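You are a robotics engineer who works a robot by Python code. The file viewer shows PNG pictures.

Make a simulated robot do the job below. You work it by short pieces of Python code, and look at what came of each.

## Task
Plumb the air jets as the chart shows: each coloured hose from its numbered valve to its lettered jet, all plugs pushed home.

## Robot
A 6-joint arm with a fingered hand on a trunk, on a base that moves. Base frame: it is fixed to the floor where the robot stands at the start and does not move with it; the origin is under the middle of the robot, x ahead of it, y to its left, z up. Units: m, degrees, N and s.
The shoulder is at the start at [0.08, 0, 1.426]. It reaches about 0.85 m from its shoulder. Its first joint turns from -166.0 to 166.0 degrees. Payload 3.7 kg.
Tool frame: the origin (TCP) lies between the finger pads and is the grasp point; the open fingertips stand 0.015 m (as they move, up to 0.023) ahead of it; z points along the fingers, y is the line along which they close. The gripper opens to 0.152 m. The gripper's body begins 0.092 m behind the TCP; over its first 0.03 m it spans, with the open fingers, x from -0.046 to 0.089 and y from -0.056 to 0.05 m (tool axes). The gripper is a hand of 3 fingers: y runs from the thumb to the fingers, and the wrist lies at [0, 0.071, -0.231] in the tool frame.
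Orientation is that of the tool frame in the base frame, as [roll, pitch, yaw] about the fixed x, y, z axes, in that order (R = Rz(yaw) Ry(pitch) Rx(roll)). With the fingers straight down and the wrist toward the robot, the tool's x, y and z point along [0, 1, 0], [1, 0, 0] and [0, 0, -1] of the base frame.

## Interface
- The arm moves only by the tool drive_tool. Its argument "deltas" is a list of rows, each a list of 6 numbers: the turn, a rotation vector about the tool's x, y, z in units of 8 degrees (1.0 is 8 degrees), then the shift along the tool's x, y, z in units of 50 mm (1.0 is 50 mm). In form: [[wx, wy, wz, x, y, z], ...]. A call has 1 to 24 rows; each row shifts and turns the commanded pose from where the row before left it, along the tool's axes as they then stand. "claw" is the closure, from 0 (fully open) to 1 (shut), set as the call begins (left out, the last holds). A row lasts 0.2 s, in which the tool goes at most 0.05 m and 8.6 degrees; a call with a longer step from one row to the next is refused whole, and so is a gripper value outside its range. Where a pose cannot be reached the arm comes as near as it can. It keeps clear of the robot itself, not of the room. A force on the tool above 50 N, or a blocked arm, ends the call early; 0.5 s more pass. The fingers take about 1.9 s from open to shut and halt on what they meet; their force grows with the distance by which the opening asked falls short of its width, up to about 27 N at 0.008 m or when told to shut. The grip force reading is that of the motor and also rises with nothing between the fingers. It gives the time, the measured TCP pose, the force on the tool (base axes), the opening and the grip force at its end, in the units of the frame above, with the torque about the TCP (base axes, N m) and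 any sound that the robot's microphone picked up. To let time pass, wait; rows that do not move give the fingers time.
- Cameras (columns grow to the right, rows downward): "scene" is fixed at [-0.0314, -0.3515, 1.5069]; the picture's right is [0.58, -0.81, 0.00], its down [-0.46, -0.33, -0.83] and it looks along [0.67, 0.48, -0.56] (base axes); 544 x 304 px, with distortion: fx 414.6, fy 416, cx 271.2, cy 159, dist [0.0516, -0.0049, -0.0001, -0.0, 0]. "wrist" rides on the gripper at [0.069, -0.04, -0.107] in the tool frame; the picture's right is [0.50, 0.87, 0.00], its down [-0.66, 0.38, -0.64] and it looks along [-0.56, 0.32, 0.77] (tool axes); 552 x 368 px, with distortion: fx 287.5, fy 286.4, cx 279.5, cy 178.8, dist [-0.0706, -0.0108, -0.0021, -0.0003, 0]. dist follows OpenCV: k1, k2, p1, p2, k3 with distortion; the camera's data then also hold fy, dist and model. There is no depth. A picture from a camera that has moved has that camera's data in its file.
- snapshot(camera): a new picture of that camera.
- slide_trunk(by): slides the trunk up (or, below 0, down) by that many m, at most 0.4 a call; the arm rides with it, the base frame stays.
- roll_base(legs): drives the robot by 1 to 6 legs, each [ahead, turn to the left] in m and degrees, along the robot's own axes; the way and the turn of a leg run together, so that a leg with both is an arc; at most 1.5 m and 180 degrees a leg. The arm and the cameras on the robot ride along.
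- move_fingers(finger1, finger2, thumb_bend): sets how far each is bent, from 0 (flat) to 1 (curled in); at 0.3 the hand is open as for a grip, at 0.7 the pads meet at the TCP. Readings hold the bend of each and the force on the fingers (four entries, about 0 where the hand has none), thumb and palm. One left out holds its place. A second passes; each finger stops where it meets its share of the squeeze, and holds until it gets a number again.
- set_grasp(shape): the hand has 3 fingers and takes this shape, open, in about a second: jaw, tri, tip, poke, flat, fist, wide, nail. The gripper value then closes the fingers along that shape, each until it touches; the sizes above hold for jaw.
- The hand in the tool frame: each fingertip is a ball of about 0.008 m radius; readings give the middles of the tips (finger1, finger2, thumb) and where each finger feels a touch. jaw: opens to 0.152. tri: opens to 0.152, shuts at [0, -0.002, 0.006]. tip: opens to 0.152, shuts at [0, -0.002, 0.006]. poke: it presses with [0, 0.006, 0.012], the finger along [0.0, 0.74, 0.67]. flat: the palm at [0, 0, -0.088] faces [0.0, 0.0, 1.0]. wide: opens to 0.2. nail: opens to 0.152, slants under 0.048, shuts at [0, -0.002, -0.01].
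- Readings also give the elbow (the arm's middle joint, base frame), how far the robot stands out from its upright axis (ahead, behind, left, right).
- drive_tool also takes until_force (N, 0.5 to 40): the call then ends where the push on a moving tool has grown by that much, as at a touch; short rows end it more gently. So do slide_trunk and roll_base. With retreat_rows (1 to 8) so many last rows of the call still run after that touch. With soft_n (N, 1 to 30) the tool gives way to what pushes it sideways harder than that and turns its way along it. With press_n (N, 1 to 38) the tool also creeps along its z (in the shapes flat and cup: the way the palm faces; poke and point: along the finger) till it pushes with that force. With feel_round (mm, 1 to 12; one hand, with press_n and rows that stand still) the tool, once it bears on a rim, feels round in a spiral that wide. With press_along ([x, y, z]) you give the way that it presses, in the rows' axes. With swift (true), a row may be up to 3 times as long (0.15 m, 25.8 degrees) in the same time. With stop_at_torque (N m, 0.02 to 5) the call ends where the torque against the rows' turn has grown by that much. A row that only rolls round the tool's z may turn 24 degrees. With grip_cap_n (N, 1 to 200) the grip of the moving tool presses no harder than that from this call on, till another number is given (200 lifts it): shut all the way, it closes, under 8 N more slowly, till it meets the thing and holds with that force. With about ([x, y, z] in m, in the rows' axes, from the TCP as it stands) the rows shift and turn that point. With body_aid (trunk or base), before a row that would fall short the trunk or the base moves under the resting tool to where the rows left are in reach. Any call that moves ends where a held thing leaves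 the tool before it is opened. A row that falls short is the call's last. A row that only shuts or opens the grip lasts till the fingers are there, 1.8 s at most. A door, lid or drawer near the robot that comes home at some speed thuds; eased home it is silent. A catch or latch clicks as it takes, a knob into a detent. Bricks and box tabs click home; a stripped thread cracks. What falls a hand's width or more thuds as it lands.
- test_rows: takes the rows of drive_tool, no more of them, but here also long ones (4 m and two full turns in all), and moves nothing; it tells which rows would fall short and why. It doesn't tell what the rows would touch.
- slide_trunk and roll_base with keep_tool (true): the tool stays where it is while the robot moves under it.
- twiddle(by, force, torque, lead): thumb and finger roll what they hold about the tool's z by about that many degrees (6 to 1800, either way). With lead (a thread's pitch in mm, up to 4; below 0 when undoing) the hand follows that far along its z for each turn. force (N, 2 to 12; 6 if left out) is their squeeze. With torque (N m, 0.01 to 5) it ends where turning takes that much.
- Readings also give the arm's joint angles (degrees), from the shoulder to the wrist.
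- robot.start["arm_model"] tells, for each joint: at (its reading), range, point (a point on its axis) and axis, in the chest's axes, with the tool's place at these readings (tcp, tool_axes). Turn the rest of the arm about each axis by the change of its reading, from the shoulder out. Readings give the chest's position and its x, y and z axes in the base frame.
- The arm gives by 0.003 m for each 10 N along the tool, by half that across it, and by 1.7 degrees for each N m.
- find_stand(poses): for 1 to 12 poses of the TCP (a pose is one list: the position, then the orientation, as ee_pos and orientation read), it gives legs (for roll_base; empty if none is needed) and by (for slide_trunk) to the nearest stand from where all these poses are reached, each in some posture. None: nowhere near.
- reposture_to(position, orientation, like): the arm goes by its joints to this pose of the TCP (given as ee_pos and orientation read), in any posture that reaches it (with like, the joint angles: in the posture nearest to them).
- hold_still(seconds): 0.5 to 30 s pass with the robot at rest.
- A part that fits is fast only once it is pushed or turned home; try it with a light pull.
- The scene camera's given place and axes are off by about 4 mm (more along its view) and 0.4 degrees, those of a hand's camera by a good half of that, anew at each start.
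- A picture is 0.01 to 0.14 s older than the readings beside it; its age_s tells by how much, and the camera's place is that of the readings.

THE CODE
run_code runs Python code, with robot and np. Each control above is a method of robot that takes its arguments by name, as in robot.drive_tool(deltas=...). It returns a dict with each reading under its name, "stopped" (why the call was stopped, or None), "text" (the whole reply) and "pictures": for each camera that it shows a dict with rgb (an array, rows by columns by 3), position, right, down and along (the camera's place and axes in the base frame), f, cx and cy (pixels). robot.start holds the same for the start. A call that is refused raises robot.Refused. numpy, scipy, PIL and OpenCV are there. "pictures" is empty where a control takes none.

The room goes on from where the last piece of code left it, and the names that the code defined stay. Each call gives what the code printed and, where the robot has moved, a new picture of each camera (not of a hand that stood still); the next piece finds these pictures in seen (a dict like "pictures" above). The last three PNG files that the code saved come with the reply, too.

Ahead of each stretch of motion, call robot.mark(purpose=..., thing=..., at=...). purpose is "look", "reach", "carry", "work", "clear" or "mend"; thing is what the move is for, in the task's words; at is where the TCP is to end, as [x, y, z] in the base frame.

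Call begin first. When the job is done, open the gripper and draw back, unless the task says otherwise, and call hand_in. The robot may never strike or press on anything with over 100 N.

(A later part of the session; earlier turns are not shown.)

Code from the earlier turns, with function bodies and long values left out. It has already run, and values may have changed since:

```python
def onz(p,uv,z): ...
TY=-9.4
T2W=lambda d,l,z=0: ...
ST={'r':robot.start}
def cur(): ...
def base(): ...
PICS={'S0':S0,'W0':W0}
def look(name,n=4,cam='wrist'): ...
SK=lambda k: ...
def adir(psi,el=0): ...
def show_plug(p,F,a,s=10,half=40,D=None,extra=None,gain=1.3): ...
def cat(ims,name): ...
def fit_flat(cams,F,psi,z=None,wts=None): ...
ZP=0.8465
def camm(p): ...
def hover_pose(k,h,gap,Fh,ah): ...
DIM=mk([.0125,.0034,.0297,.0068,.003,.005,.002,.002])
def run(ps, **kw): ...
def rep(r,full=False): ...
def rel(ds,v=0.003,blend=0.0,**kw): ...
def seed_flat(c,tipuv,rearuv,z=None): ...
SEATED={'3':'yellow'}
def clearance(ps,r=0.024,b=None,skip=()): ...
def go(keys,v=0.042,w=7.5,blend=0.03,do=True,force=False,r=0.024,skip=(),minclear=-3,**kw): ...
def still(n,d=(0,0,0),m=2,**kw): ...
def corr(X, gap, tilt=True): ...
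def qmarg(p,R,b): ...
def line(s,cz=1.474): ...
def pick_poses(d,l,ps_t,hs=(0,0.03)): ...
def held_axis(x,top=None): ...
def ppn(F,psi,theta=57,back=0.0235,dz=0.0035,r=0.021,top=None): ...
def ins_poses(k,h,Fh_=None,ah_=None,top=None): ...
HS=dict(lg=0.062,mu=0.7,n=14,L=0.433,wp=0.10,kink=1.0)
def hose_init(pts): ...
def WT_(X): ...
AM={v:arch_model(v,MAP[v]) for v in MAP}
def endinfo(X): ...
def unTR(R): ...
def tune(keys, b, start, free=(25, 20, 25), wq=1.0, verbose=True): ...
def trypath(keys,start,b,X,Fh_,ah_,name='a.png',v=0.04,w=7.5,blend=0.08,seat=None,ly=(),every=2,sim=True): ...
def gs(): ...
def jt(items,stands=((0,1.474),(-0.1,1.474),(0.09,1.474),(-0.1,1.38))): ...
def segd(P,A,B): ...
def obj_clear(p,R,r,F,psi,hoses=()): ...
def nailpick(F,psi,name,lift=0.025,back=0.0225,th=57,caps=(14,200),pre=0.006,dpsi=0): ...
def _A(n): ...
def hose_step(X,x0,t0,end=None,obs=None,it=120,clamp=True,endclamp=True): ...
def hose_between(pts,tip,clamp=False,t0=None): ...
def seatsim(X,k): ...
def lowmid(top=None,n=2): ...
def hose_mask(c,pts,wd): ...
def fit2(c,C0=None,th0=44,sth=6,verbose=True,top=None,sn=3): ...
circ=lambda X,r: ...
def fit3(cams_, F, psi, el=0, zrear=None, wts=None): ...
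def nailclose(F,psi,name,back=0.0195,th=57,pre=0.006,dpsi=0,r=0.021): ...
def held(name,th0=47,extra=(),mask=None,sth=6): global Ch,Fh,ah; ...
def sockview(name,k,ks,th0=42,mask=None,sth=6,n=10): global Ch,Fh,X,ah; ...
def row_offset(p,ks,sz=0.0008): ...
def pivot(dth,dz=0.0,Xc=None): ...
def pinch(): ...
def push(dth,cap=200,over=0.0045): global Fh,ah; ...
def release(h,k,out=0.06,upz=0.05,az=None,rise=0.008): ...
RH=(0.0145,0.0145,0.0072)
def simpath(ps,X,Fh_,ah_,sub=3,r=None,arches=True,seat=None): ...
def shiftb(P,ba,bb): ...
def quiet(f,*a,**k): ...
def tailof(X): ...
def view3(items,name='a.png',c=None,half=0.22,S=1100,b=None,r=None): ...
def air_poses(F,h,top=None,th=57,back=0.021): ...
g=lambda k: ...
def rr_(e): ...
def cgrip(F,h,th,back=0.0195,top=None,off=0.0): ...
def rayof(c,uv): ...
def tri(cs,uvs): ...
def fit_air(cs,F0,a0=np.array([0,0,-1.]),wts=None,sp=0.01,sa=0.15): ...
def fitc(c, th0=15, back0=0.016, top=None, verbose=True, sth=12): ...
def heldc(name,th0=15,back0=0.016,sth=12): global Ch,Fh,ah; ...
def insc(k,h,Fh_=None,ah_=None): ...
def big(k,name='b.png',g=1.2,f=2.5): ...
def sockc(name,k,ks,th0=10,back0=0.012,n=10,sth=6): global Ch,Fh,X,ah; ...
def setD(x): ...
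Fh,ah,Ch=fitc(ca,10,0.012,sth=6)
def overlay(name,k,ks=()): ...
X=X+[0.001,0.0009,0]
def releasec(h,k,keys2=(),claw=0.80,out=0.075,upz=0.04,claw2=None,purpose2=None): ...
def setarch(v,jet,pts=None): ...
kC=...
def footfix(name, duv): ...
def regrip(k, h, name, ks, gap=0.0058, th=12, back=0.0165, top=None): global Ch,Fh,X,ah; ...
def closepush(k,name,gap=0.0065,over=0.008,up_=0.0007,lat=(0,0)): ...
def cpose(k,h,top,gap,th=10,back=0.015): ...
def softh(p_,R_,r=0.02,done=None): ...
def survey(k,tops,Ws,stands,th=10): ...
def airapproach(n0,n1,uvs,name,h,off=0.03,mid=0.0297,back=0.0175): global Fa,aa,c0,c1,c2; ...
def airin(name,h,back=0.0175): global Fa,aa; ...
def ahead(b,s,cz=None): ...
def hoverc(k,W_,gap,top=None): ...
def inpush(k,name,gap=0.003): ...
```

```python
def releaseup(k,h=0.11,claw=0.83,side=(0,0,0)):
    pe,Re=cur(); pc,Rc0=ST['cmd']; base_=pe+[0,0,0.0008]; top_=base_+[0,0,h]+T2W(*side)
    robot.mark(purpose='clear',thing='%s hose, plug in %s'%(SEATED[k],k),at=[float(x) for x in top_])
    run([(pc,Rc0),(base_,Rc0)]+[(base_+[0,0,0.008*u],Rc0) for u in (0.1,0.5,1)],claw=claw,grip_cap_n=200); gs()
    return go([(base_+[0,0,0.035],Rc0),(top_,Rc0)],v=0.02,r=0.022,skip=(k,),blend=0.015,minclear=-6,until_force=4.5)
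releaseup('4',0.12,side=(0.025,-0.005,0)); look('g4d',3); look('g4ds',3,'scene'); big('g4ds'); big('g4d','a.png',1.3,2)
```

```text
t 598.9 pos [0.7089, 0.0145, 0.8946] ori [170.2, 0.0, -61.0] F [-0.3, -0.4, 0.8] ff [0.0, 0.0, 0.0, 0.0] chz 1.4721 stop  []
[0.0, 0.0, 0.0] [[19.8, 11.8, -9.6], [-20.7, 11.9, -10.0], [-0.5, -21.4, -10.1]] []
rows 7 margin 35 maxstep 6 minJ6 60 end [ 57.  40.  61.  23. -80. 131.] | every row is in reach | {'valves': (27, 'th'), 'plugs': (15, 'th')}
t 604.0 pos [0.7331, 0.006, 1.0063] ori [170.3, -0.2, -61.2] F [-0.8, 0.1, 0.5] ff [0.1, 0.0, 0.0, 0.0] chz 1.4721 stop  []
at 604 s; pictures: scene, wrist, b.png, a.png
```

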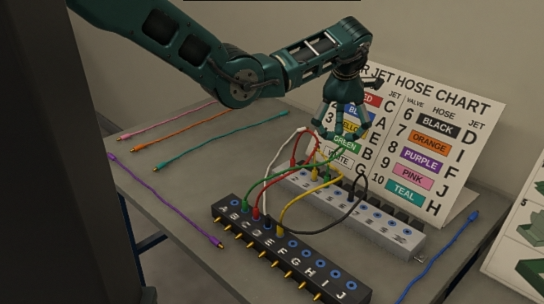

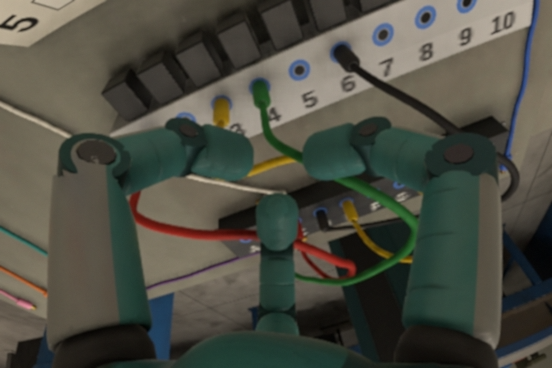

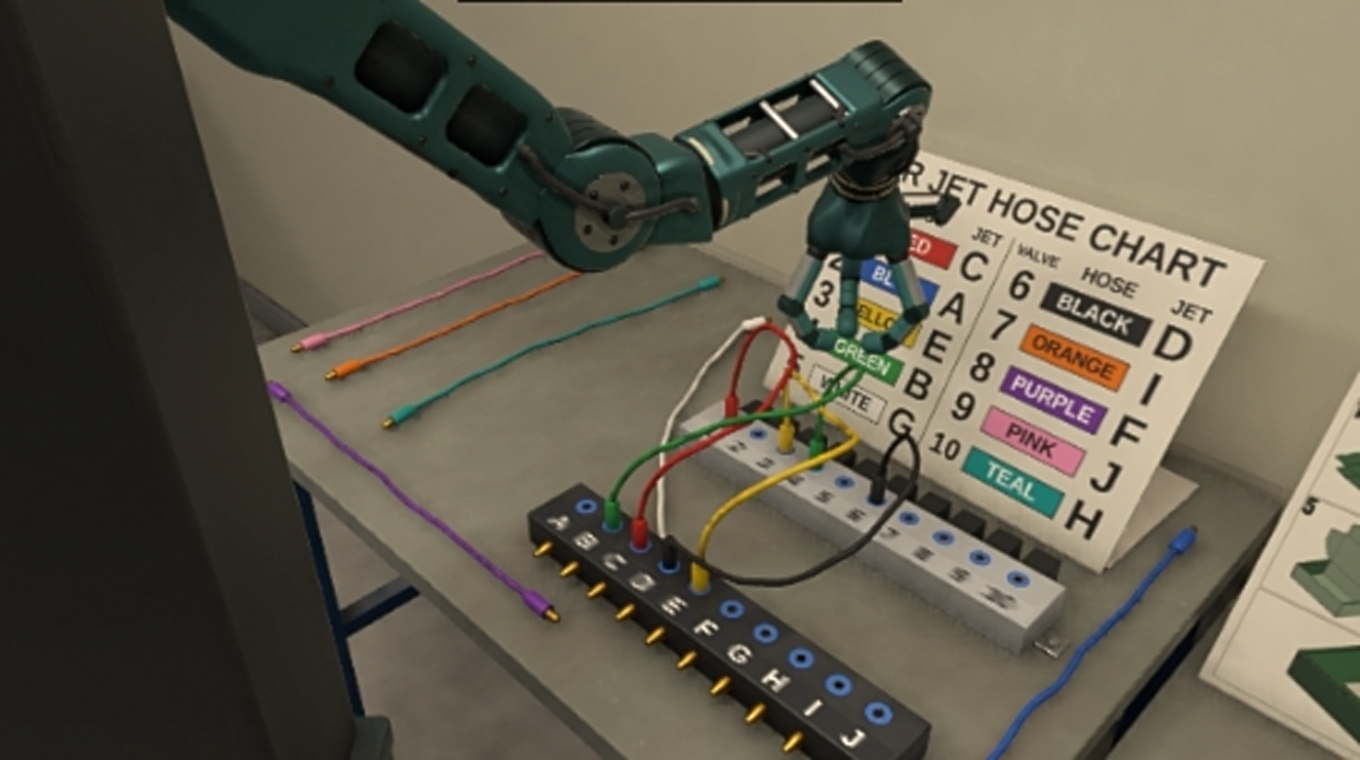

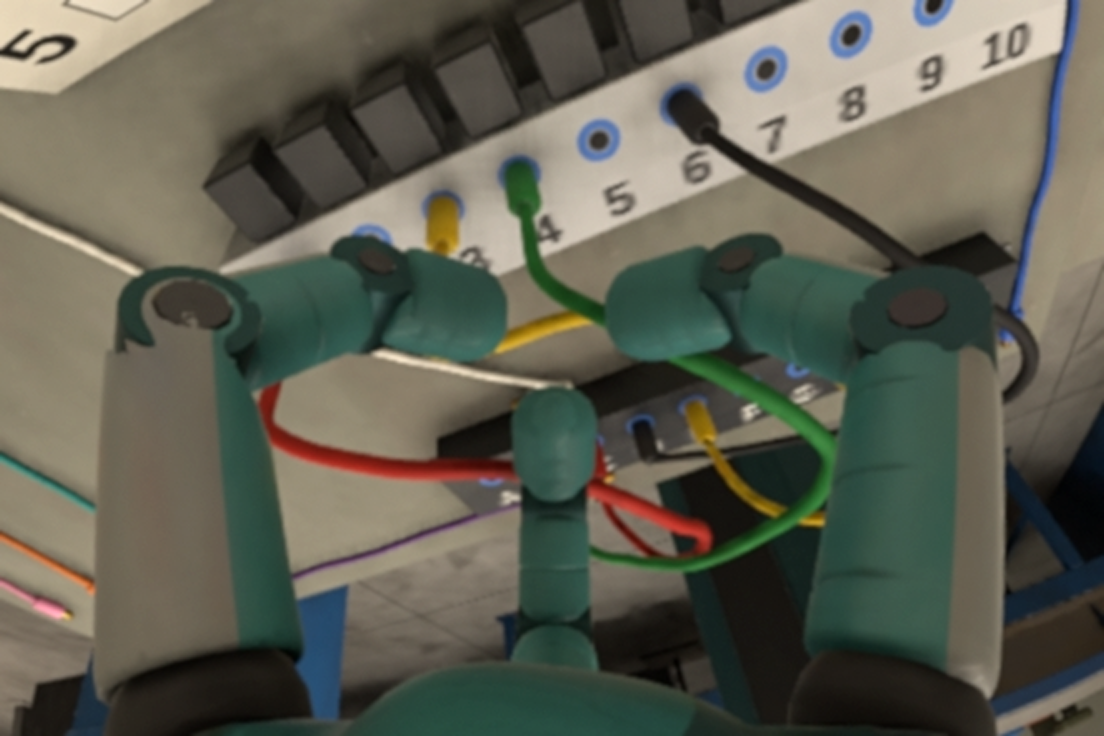

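```python
ST['top']='f1'; Fw=T2W(0.919,0.377,ZP); psw=4+TY; p_,R_=ppn(Fw,psw,57,0.0225)
b=base(); bf=ahead(b,0.17); bl=ahead(b,0.17,1.38); P1=(T2W(0.725,0.30,1.07),R_); P2=shiftb(P1,b,bf); P3=shiftb(P1,b,bl)
print(clearance([(P1[0]+(P2[0]-P1[0])*u,R_) for u in np.linspace(0,1,8)]+[P3],0.021,bl),qmarg(*P1,b)[0],qmarg(p_,R_,bl))
robot.mark(purpose='reach',thing='white hose, far plug',at=[float(x) for x in p_])
go([(T2W(0.735,0.14,1.08),None),(T2W(0.73,0.23,1.09),None),P1],r=0.021,blend=0.04,claw=0.832)
rep(robot.roll_base(legs=[[0.17,0]])); rep(robot.slide_trunk(by=-0.092)); ST['cmd']=cur(); print(base(),WT_(cur()[0]))
look('w0',8); look('w0s',4,'scene'); big('w0','a.png',1.3,2); big('w0s')
```

```text
{} 9.39091463940386 (np.float64(25.986152513932225), array([ 47.6298,  40.8832,  37.9862,  35.9227, -75.7935,  35.8005]))
rows 15 margin 9 maxstep 8 minJ6 80 end [  42.   28.   91.   35. -106.   63.] | every row is in reach | {}
t 607.3 pos [0.7643, 0.1791, 1.071] ori [161.8, -28.3, 29.4] F [-0.2, 1.1, 0.7] ff [0.0, 0.1, 0.0, 0.0] chz 1.4721 stop  []
t 609.0 pos [0.8979, 0.2742, 1.0722] ori [162.0, -28.4, 29.0] F [-1.1, -0.8, -0.5] ff [0.1, 0.1, 0.1, 0.1] chz 1.4731 stop  []
t 610.6 pos [0.9015, 0.276, 0.9793] ori [161.9, -28.2, 29.0] F [0.4, -0.9, -0.8] ff [0.1, 0.0, 0.0, 0.0] chz 1.3804 stop  []
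(0.3016, 0.2199, np.float64(36.123844310199786), 1.3804) [0.8443 0.4195 0.9793]
at 611 s; pictures: scene, wrist, a.png, b.png
```

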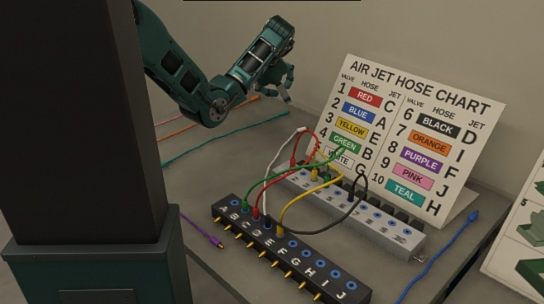

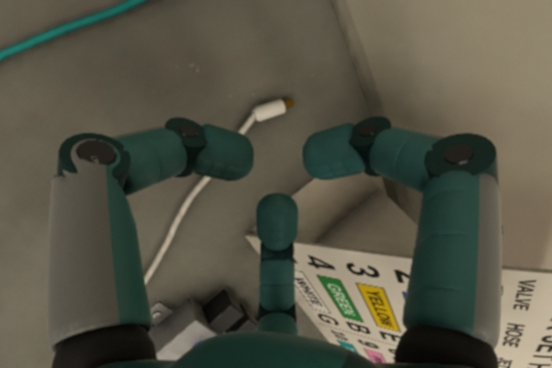

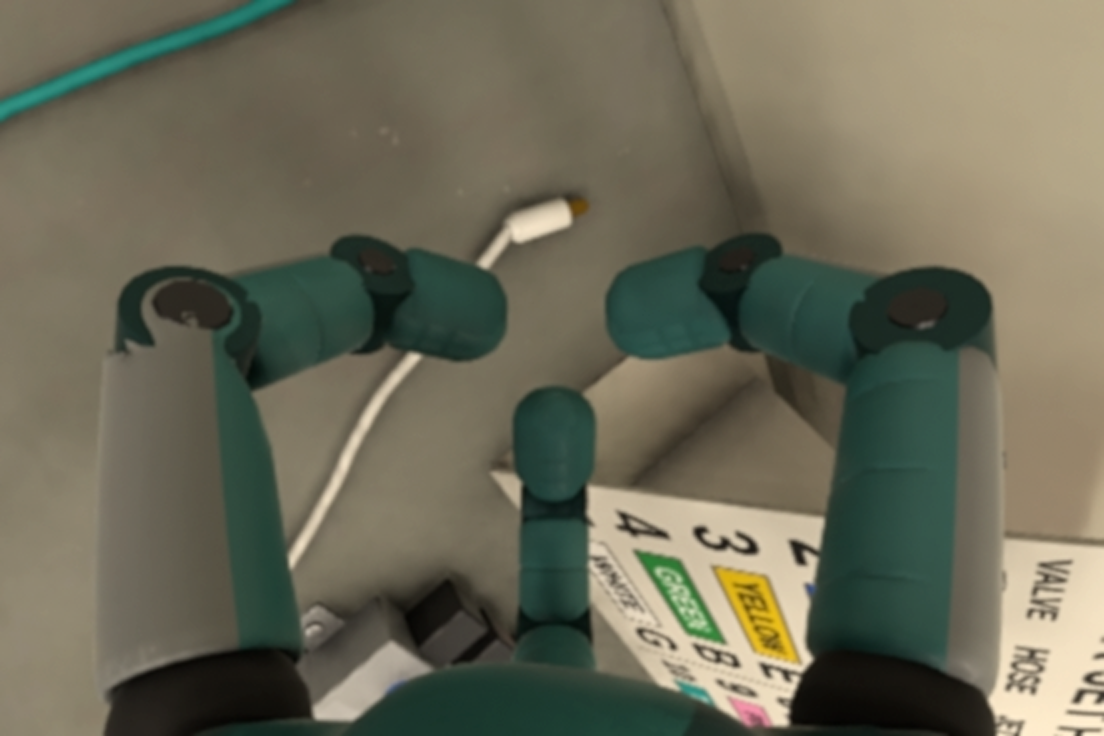

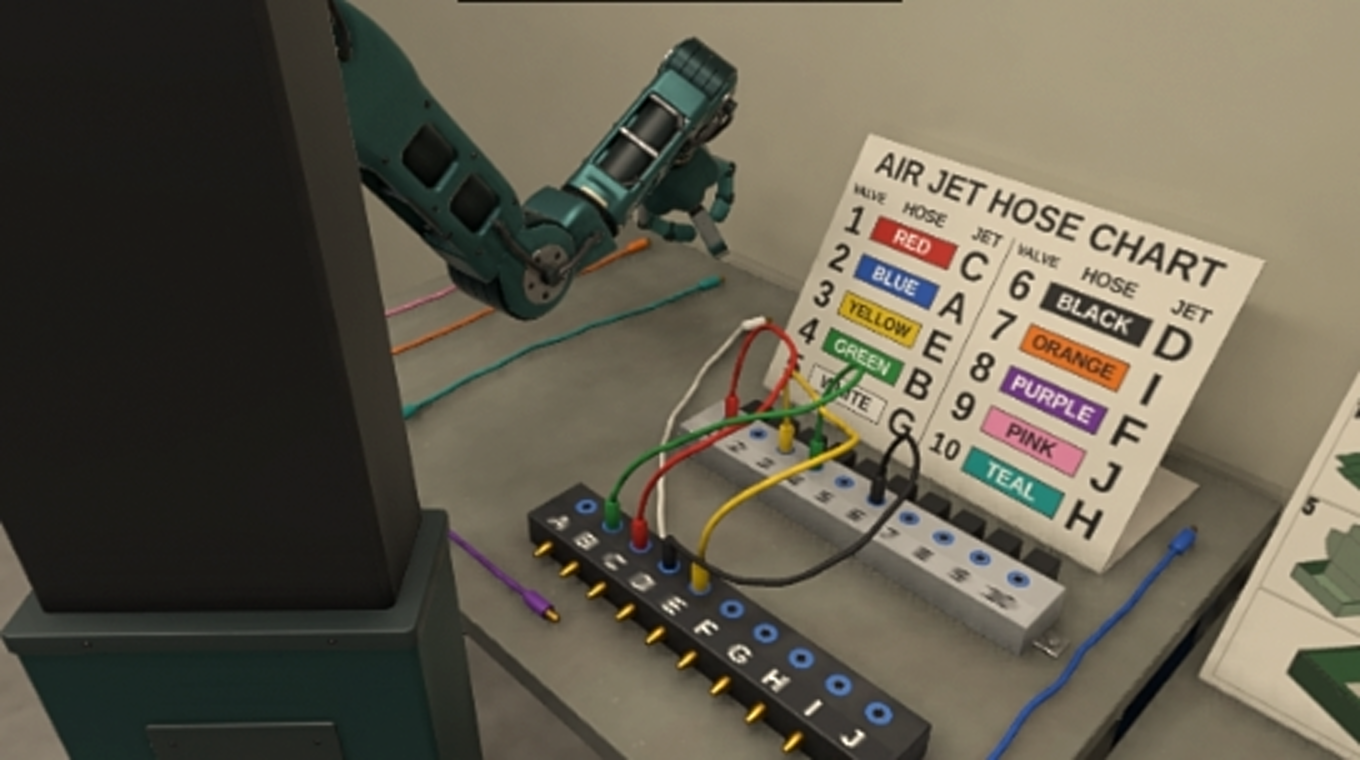

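```python
c=camm(PICS['w0']); F_,ps_,sc=seed_flat(c,(294,102.5),(254,115)); print(WT_(F_),ps_-TY,sc)
hw=np.array([onz(c,uv,z_) for uv,z_ in (((254,115),0.8465),((242,131),0.8445),((207,177),0.8425),((185,203),0.8425),((170,237),0.8425),((148,280),0.8425))]); print(np.round(WT_(hw),3))
for dp in (0,6,12):
    p_,R_=ppn(F_-adir(ps_)*0.0215+adir(ps_+dp)*0.0215,ps_+dp,57,0.0215); print(dp,[obj_clear(p_,R_,r_,F_,ps_,[hw]) for r_ in (0.021,0.015)],clearance([(p_,R_)],0.021),qmarg(p_,R_,base())[0])
cat([show_plug(c,F_,adir(ps_),s=8,half=40,gain=1.3)],'a.png')
```

```text
[0.9143 0.3872 0.8465] -17.403852145360972 1.6928393569253992
[[0.885 0.396 0.846]
 [0.868 0.39  0.844]
 [0.816 0.374 0.842]
 [0.785 0.367 0.842]
 [0.753 0.349 0.842]
 [0.708 0.327 0.842]]
0 [{'plug': (np.float64(2.8), 'th'), 'h0': (np.float64(6.8), 'f2')}, {'plug': (np.float64(-1.7), 'th'), 'h0': (np.float64(4.3), 'th')}] {'table': (0, 'f2')} 38.55631445408774
6 [{'plug': (np.float64(2.5), 'th'), 'h0': (np.float64(6.5), 'th')}, {'plug': (np.float64(-1.8), 'th'), 'h0': (np.float64(3.6), 'th')}] {'table': (0, 'f2')} 36.84774760986893
12 [{'plug': (np.float64(2.1), 'th'), 'h0': (np.float64(5.6), 'th')}, {'plug': (np.float64(-2.0), 'th'), 'h0': (np.float64(2.8), 'th')}] {'table': (0, 'f2')} 34.335740809873826
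at 611 s; pictures: a.png
```

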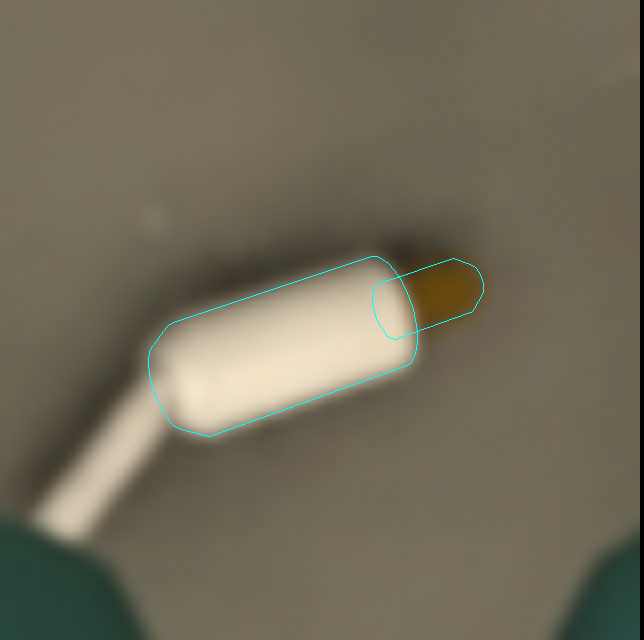

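```python
def tablepick(F,psi,name,back=0.021,dpsi=0,pre=True):
    global Fp_,psp_
    p,R=ppn(F-adir(psi)*back+adir(psi+dpsi)*back,psi+dpsi,57,back=back)
    if pre:
        go([(p+[0,0,0.04],R),(p+[0,0,0.013],R)],r=0.021,blend=0.02,v=0.035)
        c=camm(look(name+'h',6)); F,psi,sc=fit_flat([c],F,psi); print('hover',np.round(WT_(F),4),round(psi-TY,1),round(sc,2))
        p,R=ppn(F-adir(psi)*back+adir(psi+dpsi)*back,psi+dpsi,57,back=back); p=p+(ST['cmd'][0]-cur()[0])*[1,1,0]
    go([(p+[0,0,0.006],R),(p-[0,0,.008],R)],v=0.004,minclear=-40,until_force=2.5,r=0.021,blend=0.001)
    c=camm(look(name+'0',6)); F,psi2,sc=fit_flat([c],F,psi); pe,Re=cur()
    p2,_=ppn(F-adir(psi2)*back+adir(psi+dpsi)*back,psi+dpsi,57,back=back); e_=(p2-pe)*[1,1,0]; print('down',np.round(WT_(F),4),round(psi2-TY,1),round(sc,2),'corr',np.round(WT_(e_)*1e3,1))
    Fp_,psp_=F,psi2; im0=show_plug(c,F,adir(psi2),s=5,half=46,gain=1.3)
    if np.linalg.norm(e_)>0.0012 and np.linalg.norm(e_)<0.006 and sc>1.0:
        pc,Rc_=ST['cmd']; run([(pc,Rc_),(pc+e_*0.5+[0,0,0.0007],Rc_),(pc+e_,Rc_)])
    still(7,(0,0,-0.0015),claw=1.0,grip_cap_n=9); gs()
    return held(name+'a',55,[im0])
_=tablepick(F_,ps_,'w1',back=0.0205)
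```

```text
rows 6 margin 13 maxstep 9 minJ6 68 end [ 41.  34.  54.  30. -68.  65.] | every row is in reach | {'table': (13, 'f2')}
t 612.4 pos [0.956, 0.2373, 0.8605] ori [161.8, -28.0, 7.8] F [0.4, -0.8, -0.3] ff [0.0, 0.0, 0.1, 0.0] chz 1.3804 stop  []
hover [0.9137 0.3866 0.8465] -17.1 1.78
rows 7 margin 45 maxstep 1 minJ6 63 end [ 41.  35.  47.  31. -63.  62.] | every row is in reach | {'table': (-8, 'f2')}
t 614.0 pos [0.9576, 0.2351, 0.8481] ori [161.9, -27.9, 7.9] F [0.1, -0.3, 0.9] ff [0.0, 0.2, 0.3, 0.0] chz 1.3804 stop stopped in row 6: the force on the tool changed by as much a []
down [0.9139 0.3863 0.8465] -16.3 1.69 corr [-0.9  0.3  0. ]
t 615.7 pos [0.9561, 0.2349, 0.8472] ori [161.8, -28.1, 7.8] F [0.6, 0.4, 3.1] ff [3.1, 10.5, 10.0, 0.1] chz 1.3804 stop  ['mean force: [0.26, -0.36, 2.33]']
[3.1, 10.5, 10.0] [[9.4, 4.6, -12.9], [-12.3, 7.7, -8.3], [0.0, -15.4, -10.0]] [[3.2, 2.1, -6.7], [-10.1, 0.7, -2.7], [-4.6, -10.0, -3.7]]
back 17.7 theta 54.3 ntilt 0.1 seat -0.2 2.0 sc 1.54 tip [14.8  8.3 12.8]
at 616 s; pictures: scene, wrist, a.png
```

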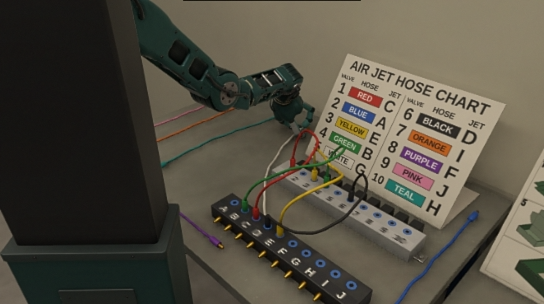

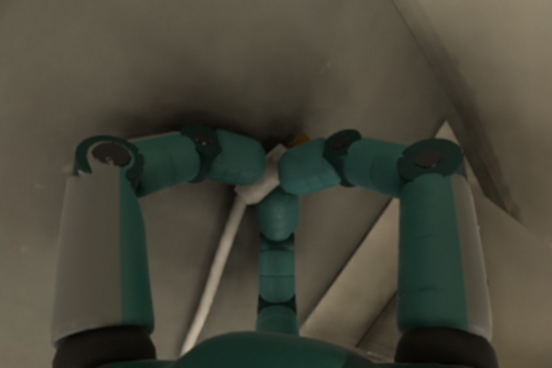

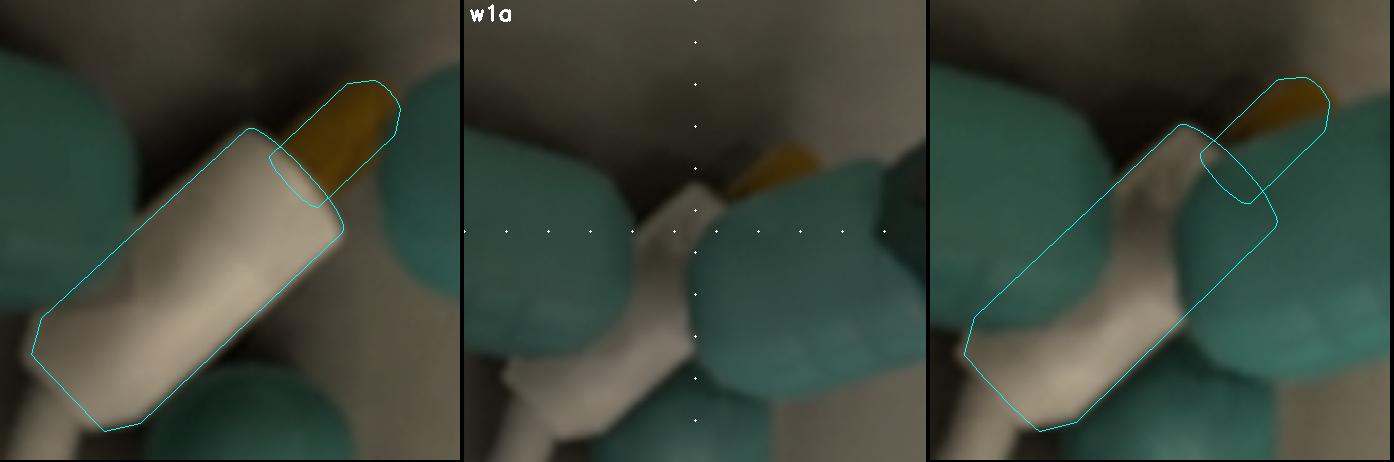

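```python
robot.mark(purpose='carry',thing='white hose, first plug to jet G',at=[float(x) for x in SK('G')+[0,0,0.04]])
rel([(0,0,0.012)],v=0.004,claw=1.0,grip_cap_n=14); rel([(0,0,0.016)],v=0.008,claw=1.0,grip_cap_n=18); gs(); _=held('w2',47)
```

```text
t 617.0 pos [0.9572, 0.2359, 0.8591] ori [161.9, -28.1, 7.7] F [0.3, 1.0, 0.2] ff [2.7, 11.7, 13.4, 0.0] chz 1.3804 stop  []
t 618.1 pos [0.9565, 0.2353, 0.8731] ori [161.8, -28.1, 7.8] F [-0.3, -0.1, -0.2] ff [4.9, 14.9, 16.8, 0.0] chz 1.3804 stop  []
[4.9, 14.9, 16.8] [[7.8, 5.9, -11.8], [-12.3, 7.7, -8.3], [-0.3, -15.4, -9.3]] [[3.9, 1.5, -4.5], [-10.2, -0.1, -2.3], [-3.6, -10.0, -4.6]]
back 18.8 theta 46.2 ntilt 1.1 seat -1.3 1.6 sc 1.46 tip [12.9  7.5 17.1]
at 618 s; pictures: scene, wrist, a.png
```

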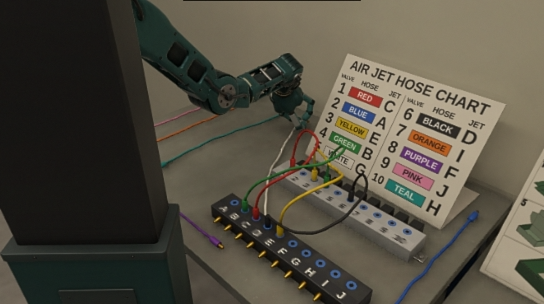

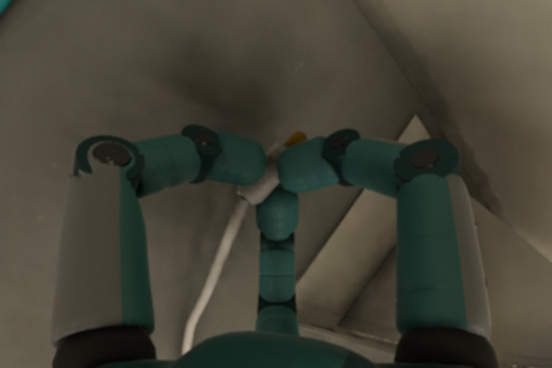

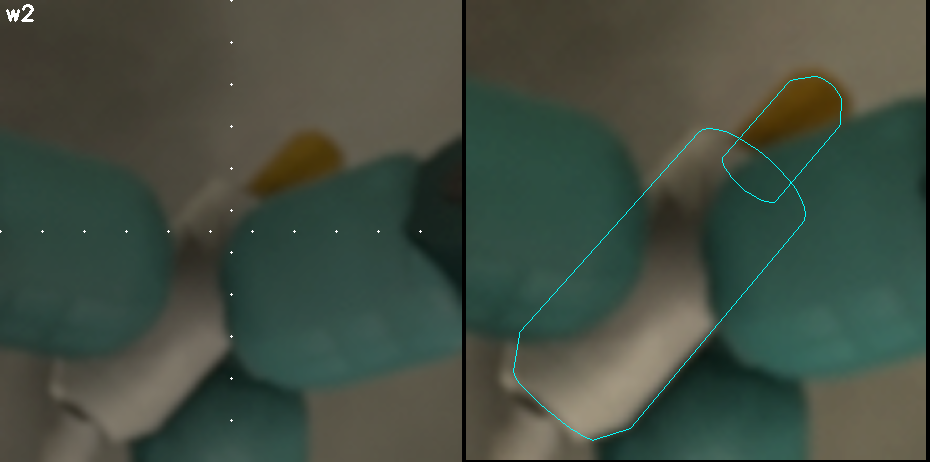

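```python
pe,Re=cur(); b=base(); print(unTR(Re)); Fp,ap,_=held_axis(np.array([0.019,42,0,0,0]),'f1')
Xw=hose_init([WT_(pe+Re@(Fh-ah*0.0297)),(0.816,0.374,0.845),(0.708,0.327,0.843),(0.6,0.26,0.843),(0.53,0.18,0.843),(0.53,0.22,0.8465)])
kA=tune([((0.86,0.46,1.02),5,50,-105),((0.79,0.58,1.17),40,38,-65),((0.74,0.66,1.256),65,32,-35)],b,cur())
bu=(b[0],b[1],b[2],1.474); b3=ahead(b,-0.37,1.474); hG=hover_pose('G',255,0.02,Fp,ap); print(unTR(hG[1]))
for stf in (False,True):
    HS['stiff']=stf
    psA,Xs=trypath(kA,ST['cmd'],b,Xw,Fp,ap,name='c.png' if not stf else None,blend=0.1); e=psA[-1]; e1=shiftb(e,b,bu); e2=shiftb(e,b,b3)
    Xs=simpath([e,e1]+[(e1[0]+(e2[0]-e1[0])*u,e[1]) for u in (.25,.5,.75,1,1,1)],Xs[-1],Fp,ap); endinfo(Xs[-1])
    if not stf: kC=tune([((0.37,0.30,1.35),75,30,-20),((0.33,0.16,1.27),75,30,0),((0.39,0.04,1.10),75,38,20),((0.47,0.0,0.99),75,45,48)],b3,e2)+[(hG[0]+[0,0,0.02],hG[1]),hG]
    psC,Xs=trypath(kC,e2,b3,Xs[-1],Fp,ap,name='a.png' if stf else 'b.png',ly=('teal','purple'))
print([softh(p_,R_,RH) for p_,R_ in psC][-6:])
```

```text
[ -17.7   56.9 -120.3]
(0.86, 0.46, 1.02) [   5.   50. -105.] 21
(0.79, 0.58, 1.17) [ 40.  38. -65.] 27
(0.74, 0.66, 1.256) [ 65.  32. -35.] 31
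[75. 48. 60.]
rows 15 margin 20 maxstep 11 minJ6 71 end [ 28.  34. 116.  73. -78. 123.]
marg [43, 39, 34, 29, 25, 21, 20, 19, 20, 22, 24, 27, 29, 30, 30, 30]
soft [-86, -89, -95, -100, -100, -100, -100, -100, -100, -100, -100, -100, -100, -100, -100, -100]
{}
loose plug F [0.608 0.549 0.845] az -133 el 0
loose plug F [0.458 0.396 0.887] az 84 el -90
(0.37, 0.3, 1.35) [ 84.  29. -22.] 16
(0.33, 0.16, 1.27) [82. 27. -2.] 16
(0.39, 0.04, 1.1) [70. 38. 23.] 16
(0.47, 0.0, 0.99) [75. 45. 48.] 21
rows 20 margin 13 maxstep 10 minJ6 66 end [ 77.  19.  57.  73. -66. 122.]
marg [30, 28, 23, 19, 18, 14, 13, 14, 17, 18, 15, 14, 14, 15, 18, 18, 19, 20, 21, 23, 23]
soft [-100, -100, -100, -100, -100, -100, -100, -100, -100, -100, -100, -100, -100, -100, -100, -100, -98, -77, -47, -17, -5]
{'jets': (19, 'f1')}
loose plug F [0.305 0.063 0.551] az 170 el -90
rows 15 margin 20 maxstep 11 minJ6 71 end [ 28.  34. 116.  73. -78. 123.]
marg [43, 39, 34, 29, 25, 21, 20, 19, 20, 22, 24, 27, 29, 30, 30, 30]
soft [-86, -89, -95, -100, -100, -100, -100, -100, -100, -100, -100, -100, -100, -100, -100, -100]
{}
loose plug F [0.614 0.554 0.852] az -99 el -74
loose plug F [0.368 0.356 0.933] az -160 el -89
rows 20 margin 13 maxstep 10 minJ6 66 end [ 77.  19.  57.  73. -66. 122.]
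marg [30, 28, 23, 19, 18, 14, 13, 14, 17, 18, 15, 14, 14, 15, 18, 18, 19, 20, 21, 23, 23]
soft [-100, -100, -100, -100, -100, -100, -100, -100, -100, -100, -100, -100, -100, -100, -100, -100, -98, -77, -47, -17, -5]
{'jets': (19, 'f1')}
loose plug F [0.326 0.03  0.614] az -166 el -86
['', '', '', '', '', '6:th-4']
at 618 s; pictures: c.png, b.png, a.png
```

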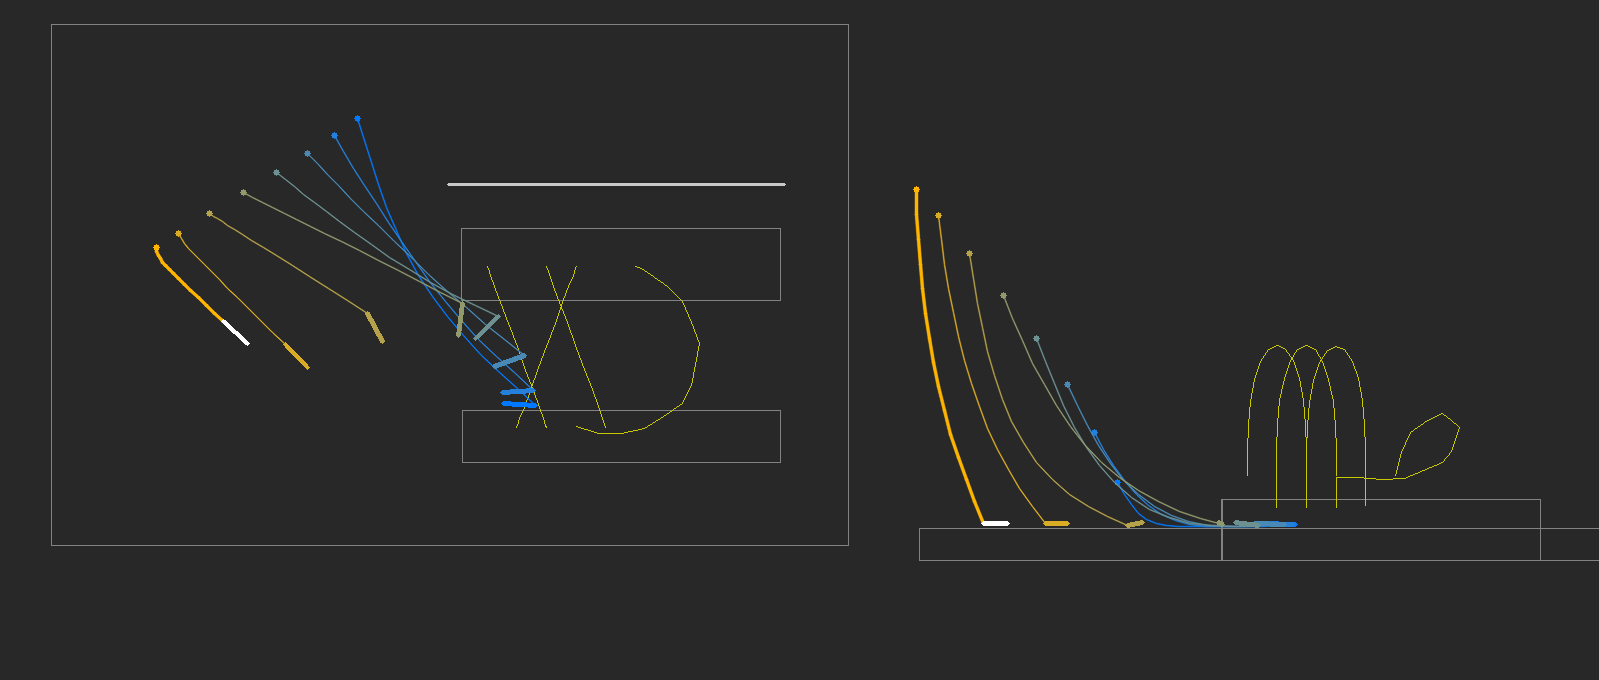

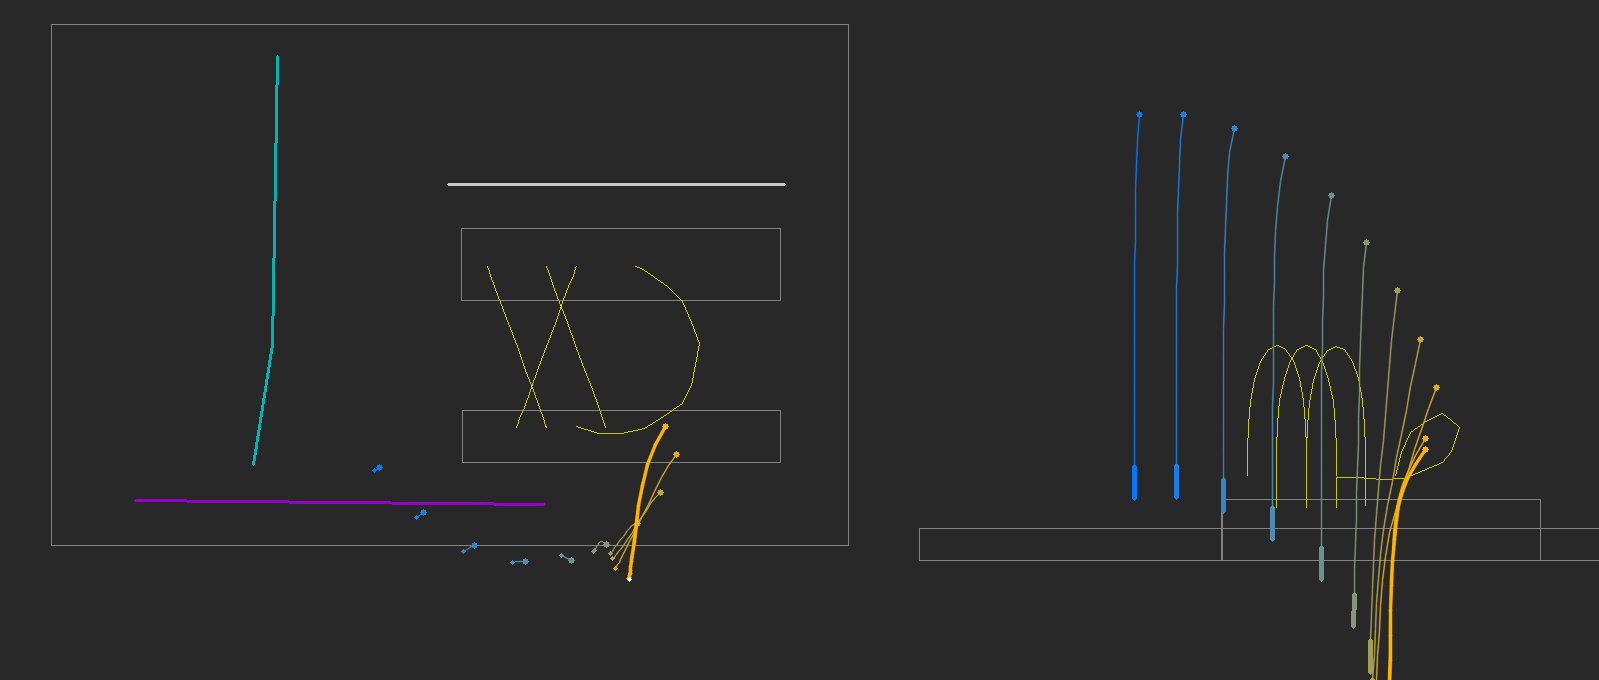

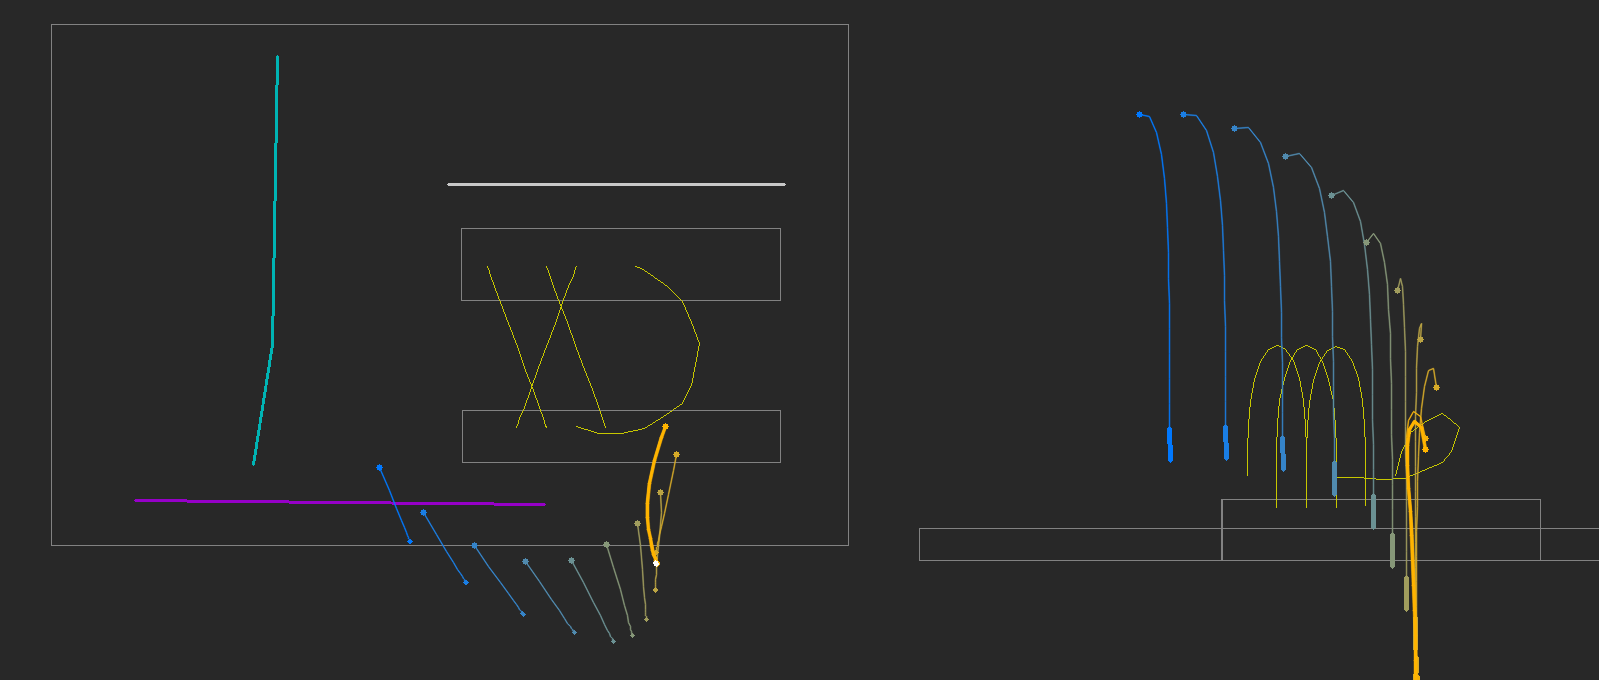

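```python
import inspect,time
look('w_s0',cam='scene'); look('w_w0'); big('w_w0','b.png')
```

```text
at 618 s; pictures: b.png
```

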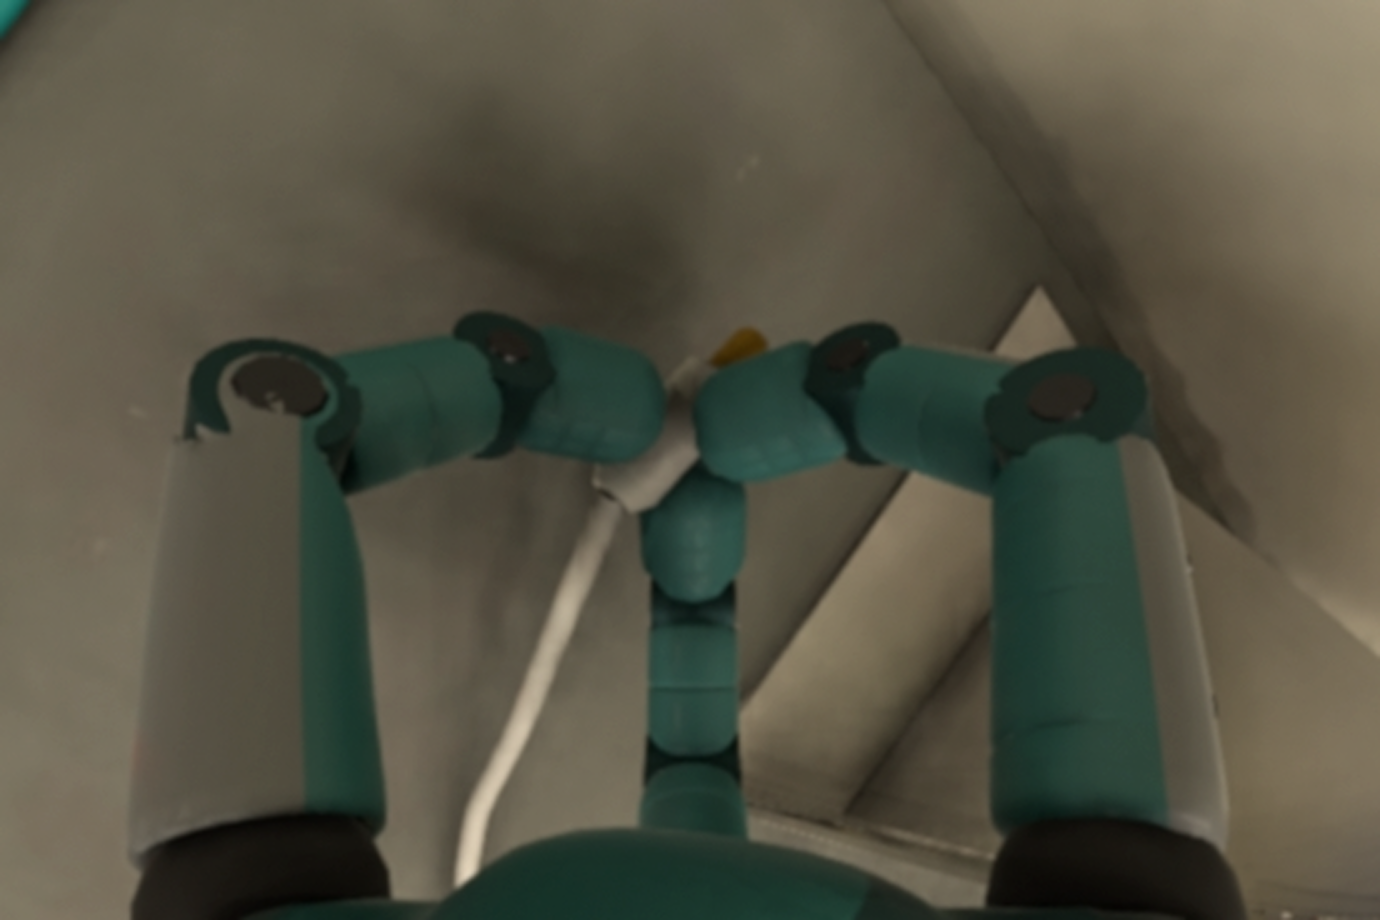

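```python
from PIL import Image
im=PICS['w_s0']['rgb']; Image.fromarray(np.asarray(im).astype(np.uint8)).resize((544*3,304*3),Image.BICUBIC).save('a.png')
```

```text
at 618 s; pictures: a.png
```

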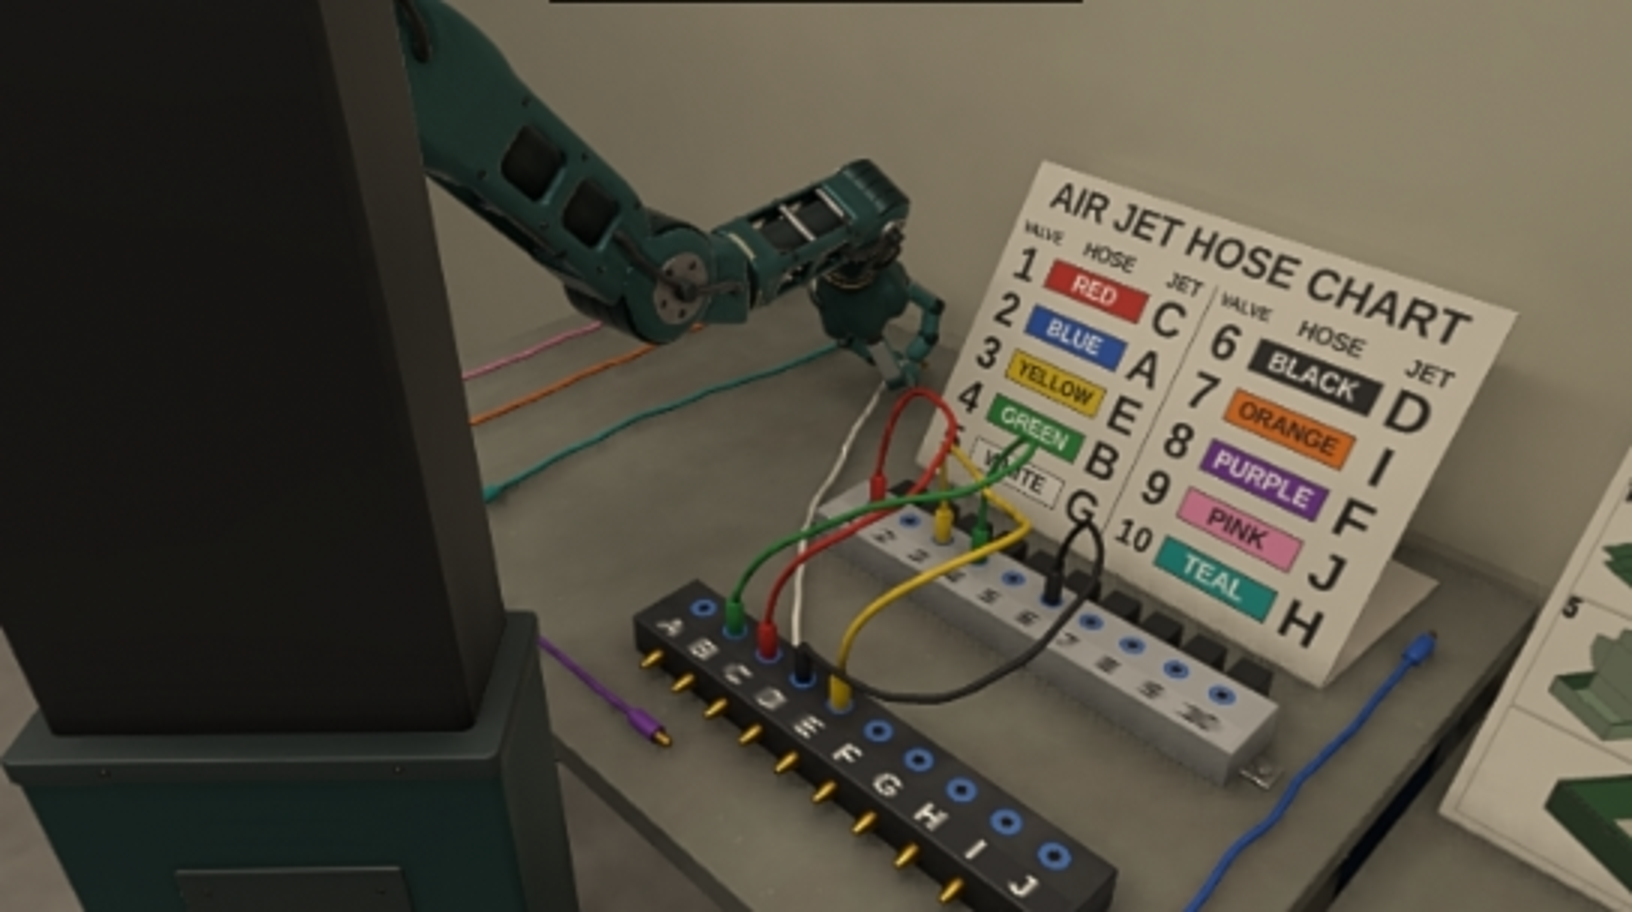

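```python
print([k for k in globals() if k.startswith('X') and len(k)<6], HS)
b=base()
kB=tune([((0.875,0.49,0.96),0,52,-112),((0.81,0.61,1.13),35,40,-72),((0.74,0.66,1.256),65,32,-35)],b,ST['cmd'])
ps=go(kB,v=0.038,blend=0.1,r=RH,do=False)
print([int(qmarg(p,R,b)[0]) for p,R in ps])
ps=go(kA,v=0.038,blend=0.1,r=RH,do=False)
print([int(qmarg(p,R,b)[0]) for p,R in ps])
```

```text
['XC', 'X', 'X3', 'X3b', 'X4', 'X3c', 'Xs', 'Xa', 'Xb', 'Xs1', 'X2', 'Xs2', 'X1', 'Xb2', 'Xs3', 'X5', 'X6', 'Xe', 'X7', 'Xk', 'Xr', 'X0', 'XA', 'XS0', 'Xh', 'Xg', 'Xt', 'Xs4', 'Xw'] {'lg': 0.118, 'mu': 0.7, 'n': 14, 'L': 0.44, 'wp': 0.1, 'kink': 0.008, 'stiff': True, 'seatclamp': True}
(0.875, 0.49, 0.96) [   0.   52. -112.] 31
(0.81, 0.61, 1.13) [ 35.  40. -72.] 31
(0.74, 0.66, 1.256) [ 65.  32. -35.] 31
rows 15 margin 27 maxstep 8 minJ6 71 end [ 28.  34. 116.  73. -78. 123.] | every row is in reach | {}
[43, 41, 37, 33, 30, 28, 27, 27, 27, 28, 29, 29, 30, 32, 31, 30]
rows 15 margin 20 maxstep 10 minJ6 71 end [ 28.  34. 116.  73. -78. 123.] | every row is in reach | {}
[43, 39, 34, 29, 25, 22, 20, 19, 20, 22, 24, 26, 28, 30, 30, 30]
at 618 s; pictures: scene, wrist
```

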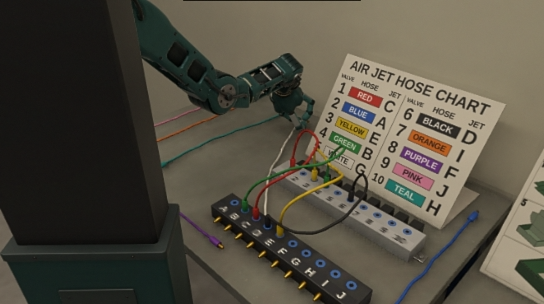

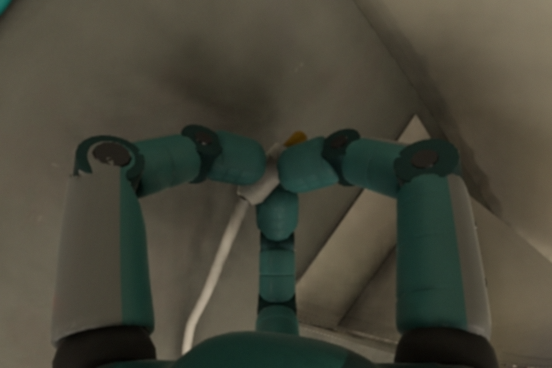

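```python
robot.mark(purpose='carry',thing='white hose, plug to jet G',at=[float(x) for x in hover_pose('G',255,0.0,Fh,ah)[0]])
r=go(kB,v=0.038,blend=0.1,r=RH); gs()
look('w_s1',cam='scene'); big('w_s1','b.png')
held('w_h1',47)
```

```text
rows 15 margin 27 maxstep 8 minJ6 71 end [ 28.  34. 116.  73. -78. 123.] | every row is in reach | {}
t 621.6 pos [0.8361, 0.531, 1.2552] ori [-127.1, -29.1, -13.9] F [-0.2, -0.7, -0.6] ff [3.7, 14.2, 15.5, 0.0] chz 1.3804 stop  []
[3.7, 14.2, 15.5] [[2.6, 1.0, -15.9], [-11.6, 6.7, -8.5], [0.2, -14.5, -8.9]] [[-3.9, -1.7, -11.2], [-9.6, 0.5, -2.5], [-4.4, -9.9, -4.4]]
back 18.8 theta 54.3 ntilt -0.2 seat -0.6 1.3 sc 1.46 tip [15.1  8.8 13.8]
at 622 s; pictures: scene, wrist, b.png, a.png
```

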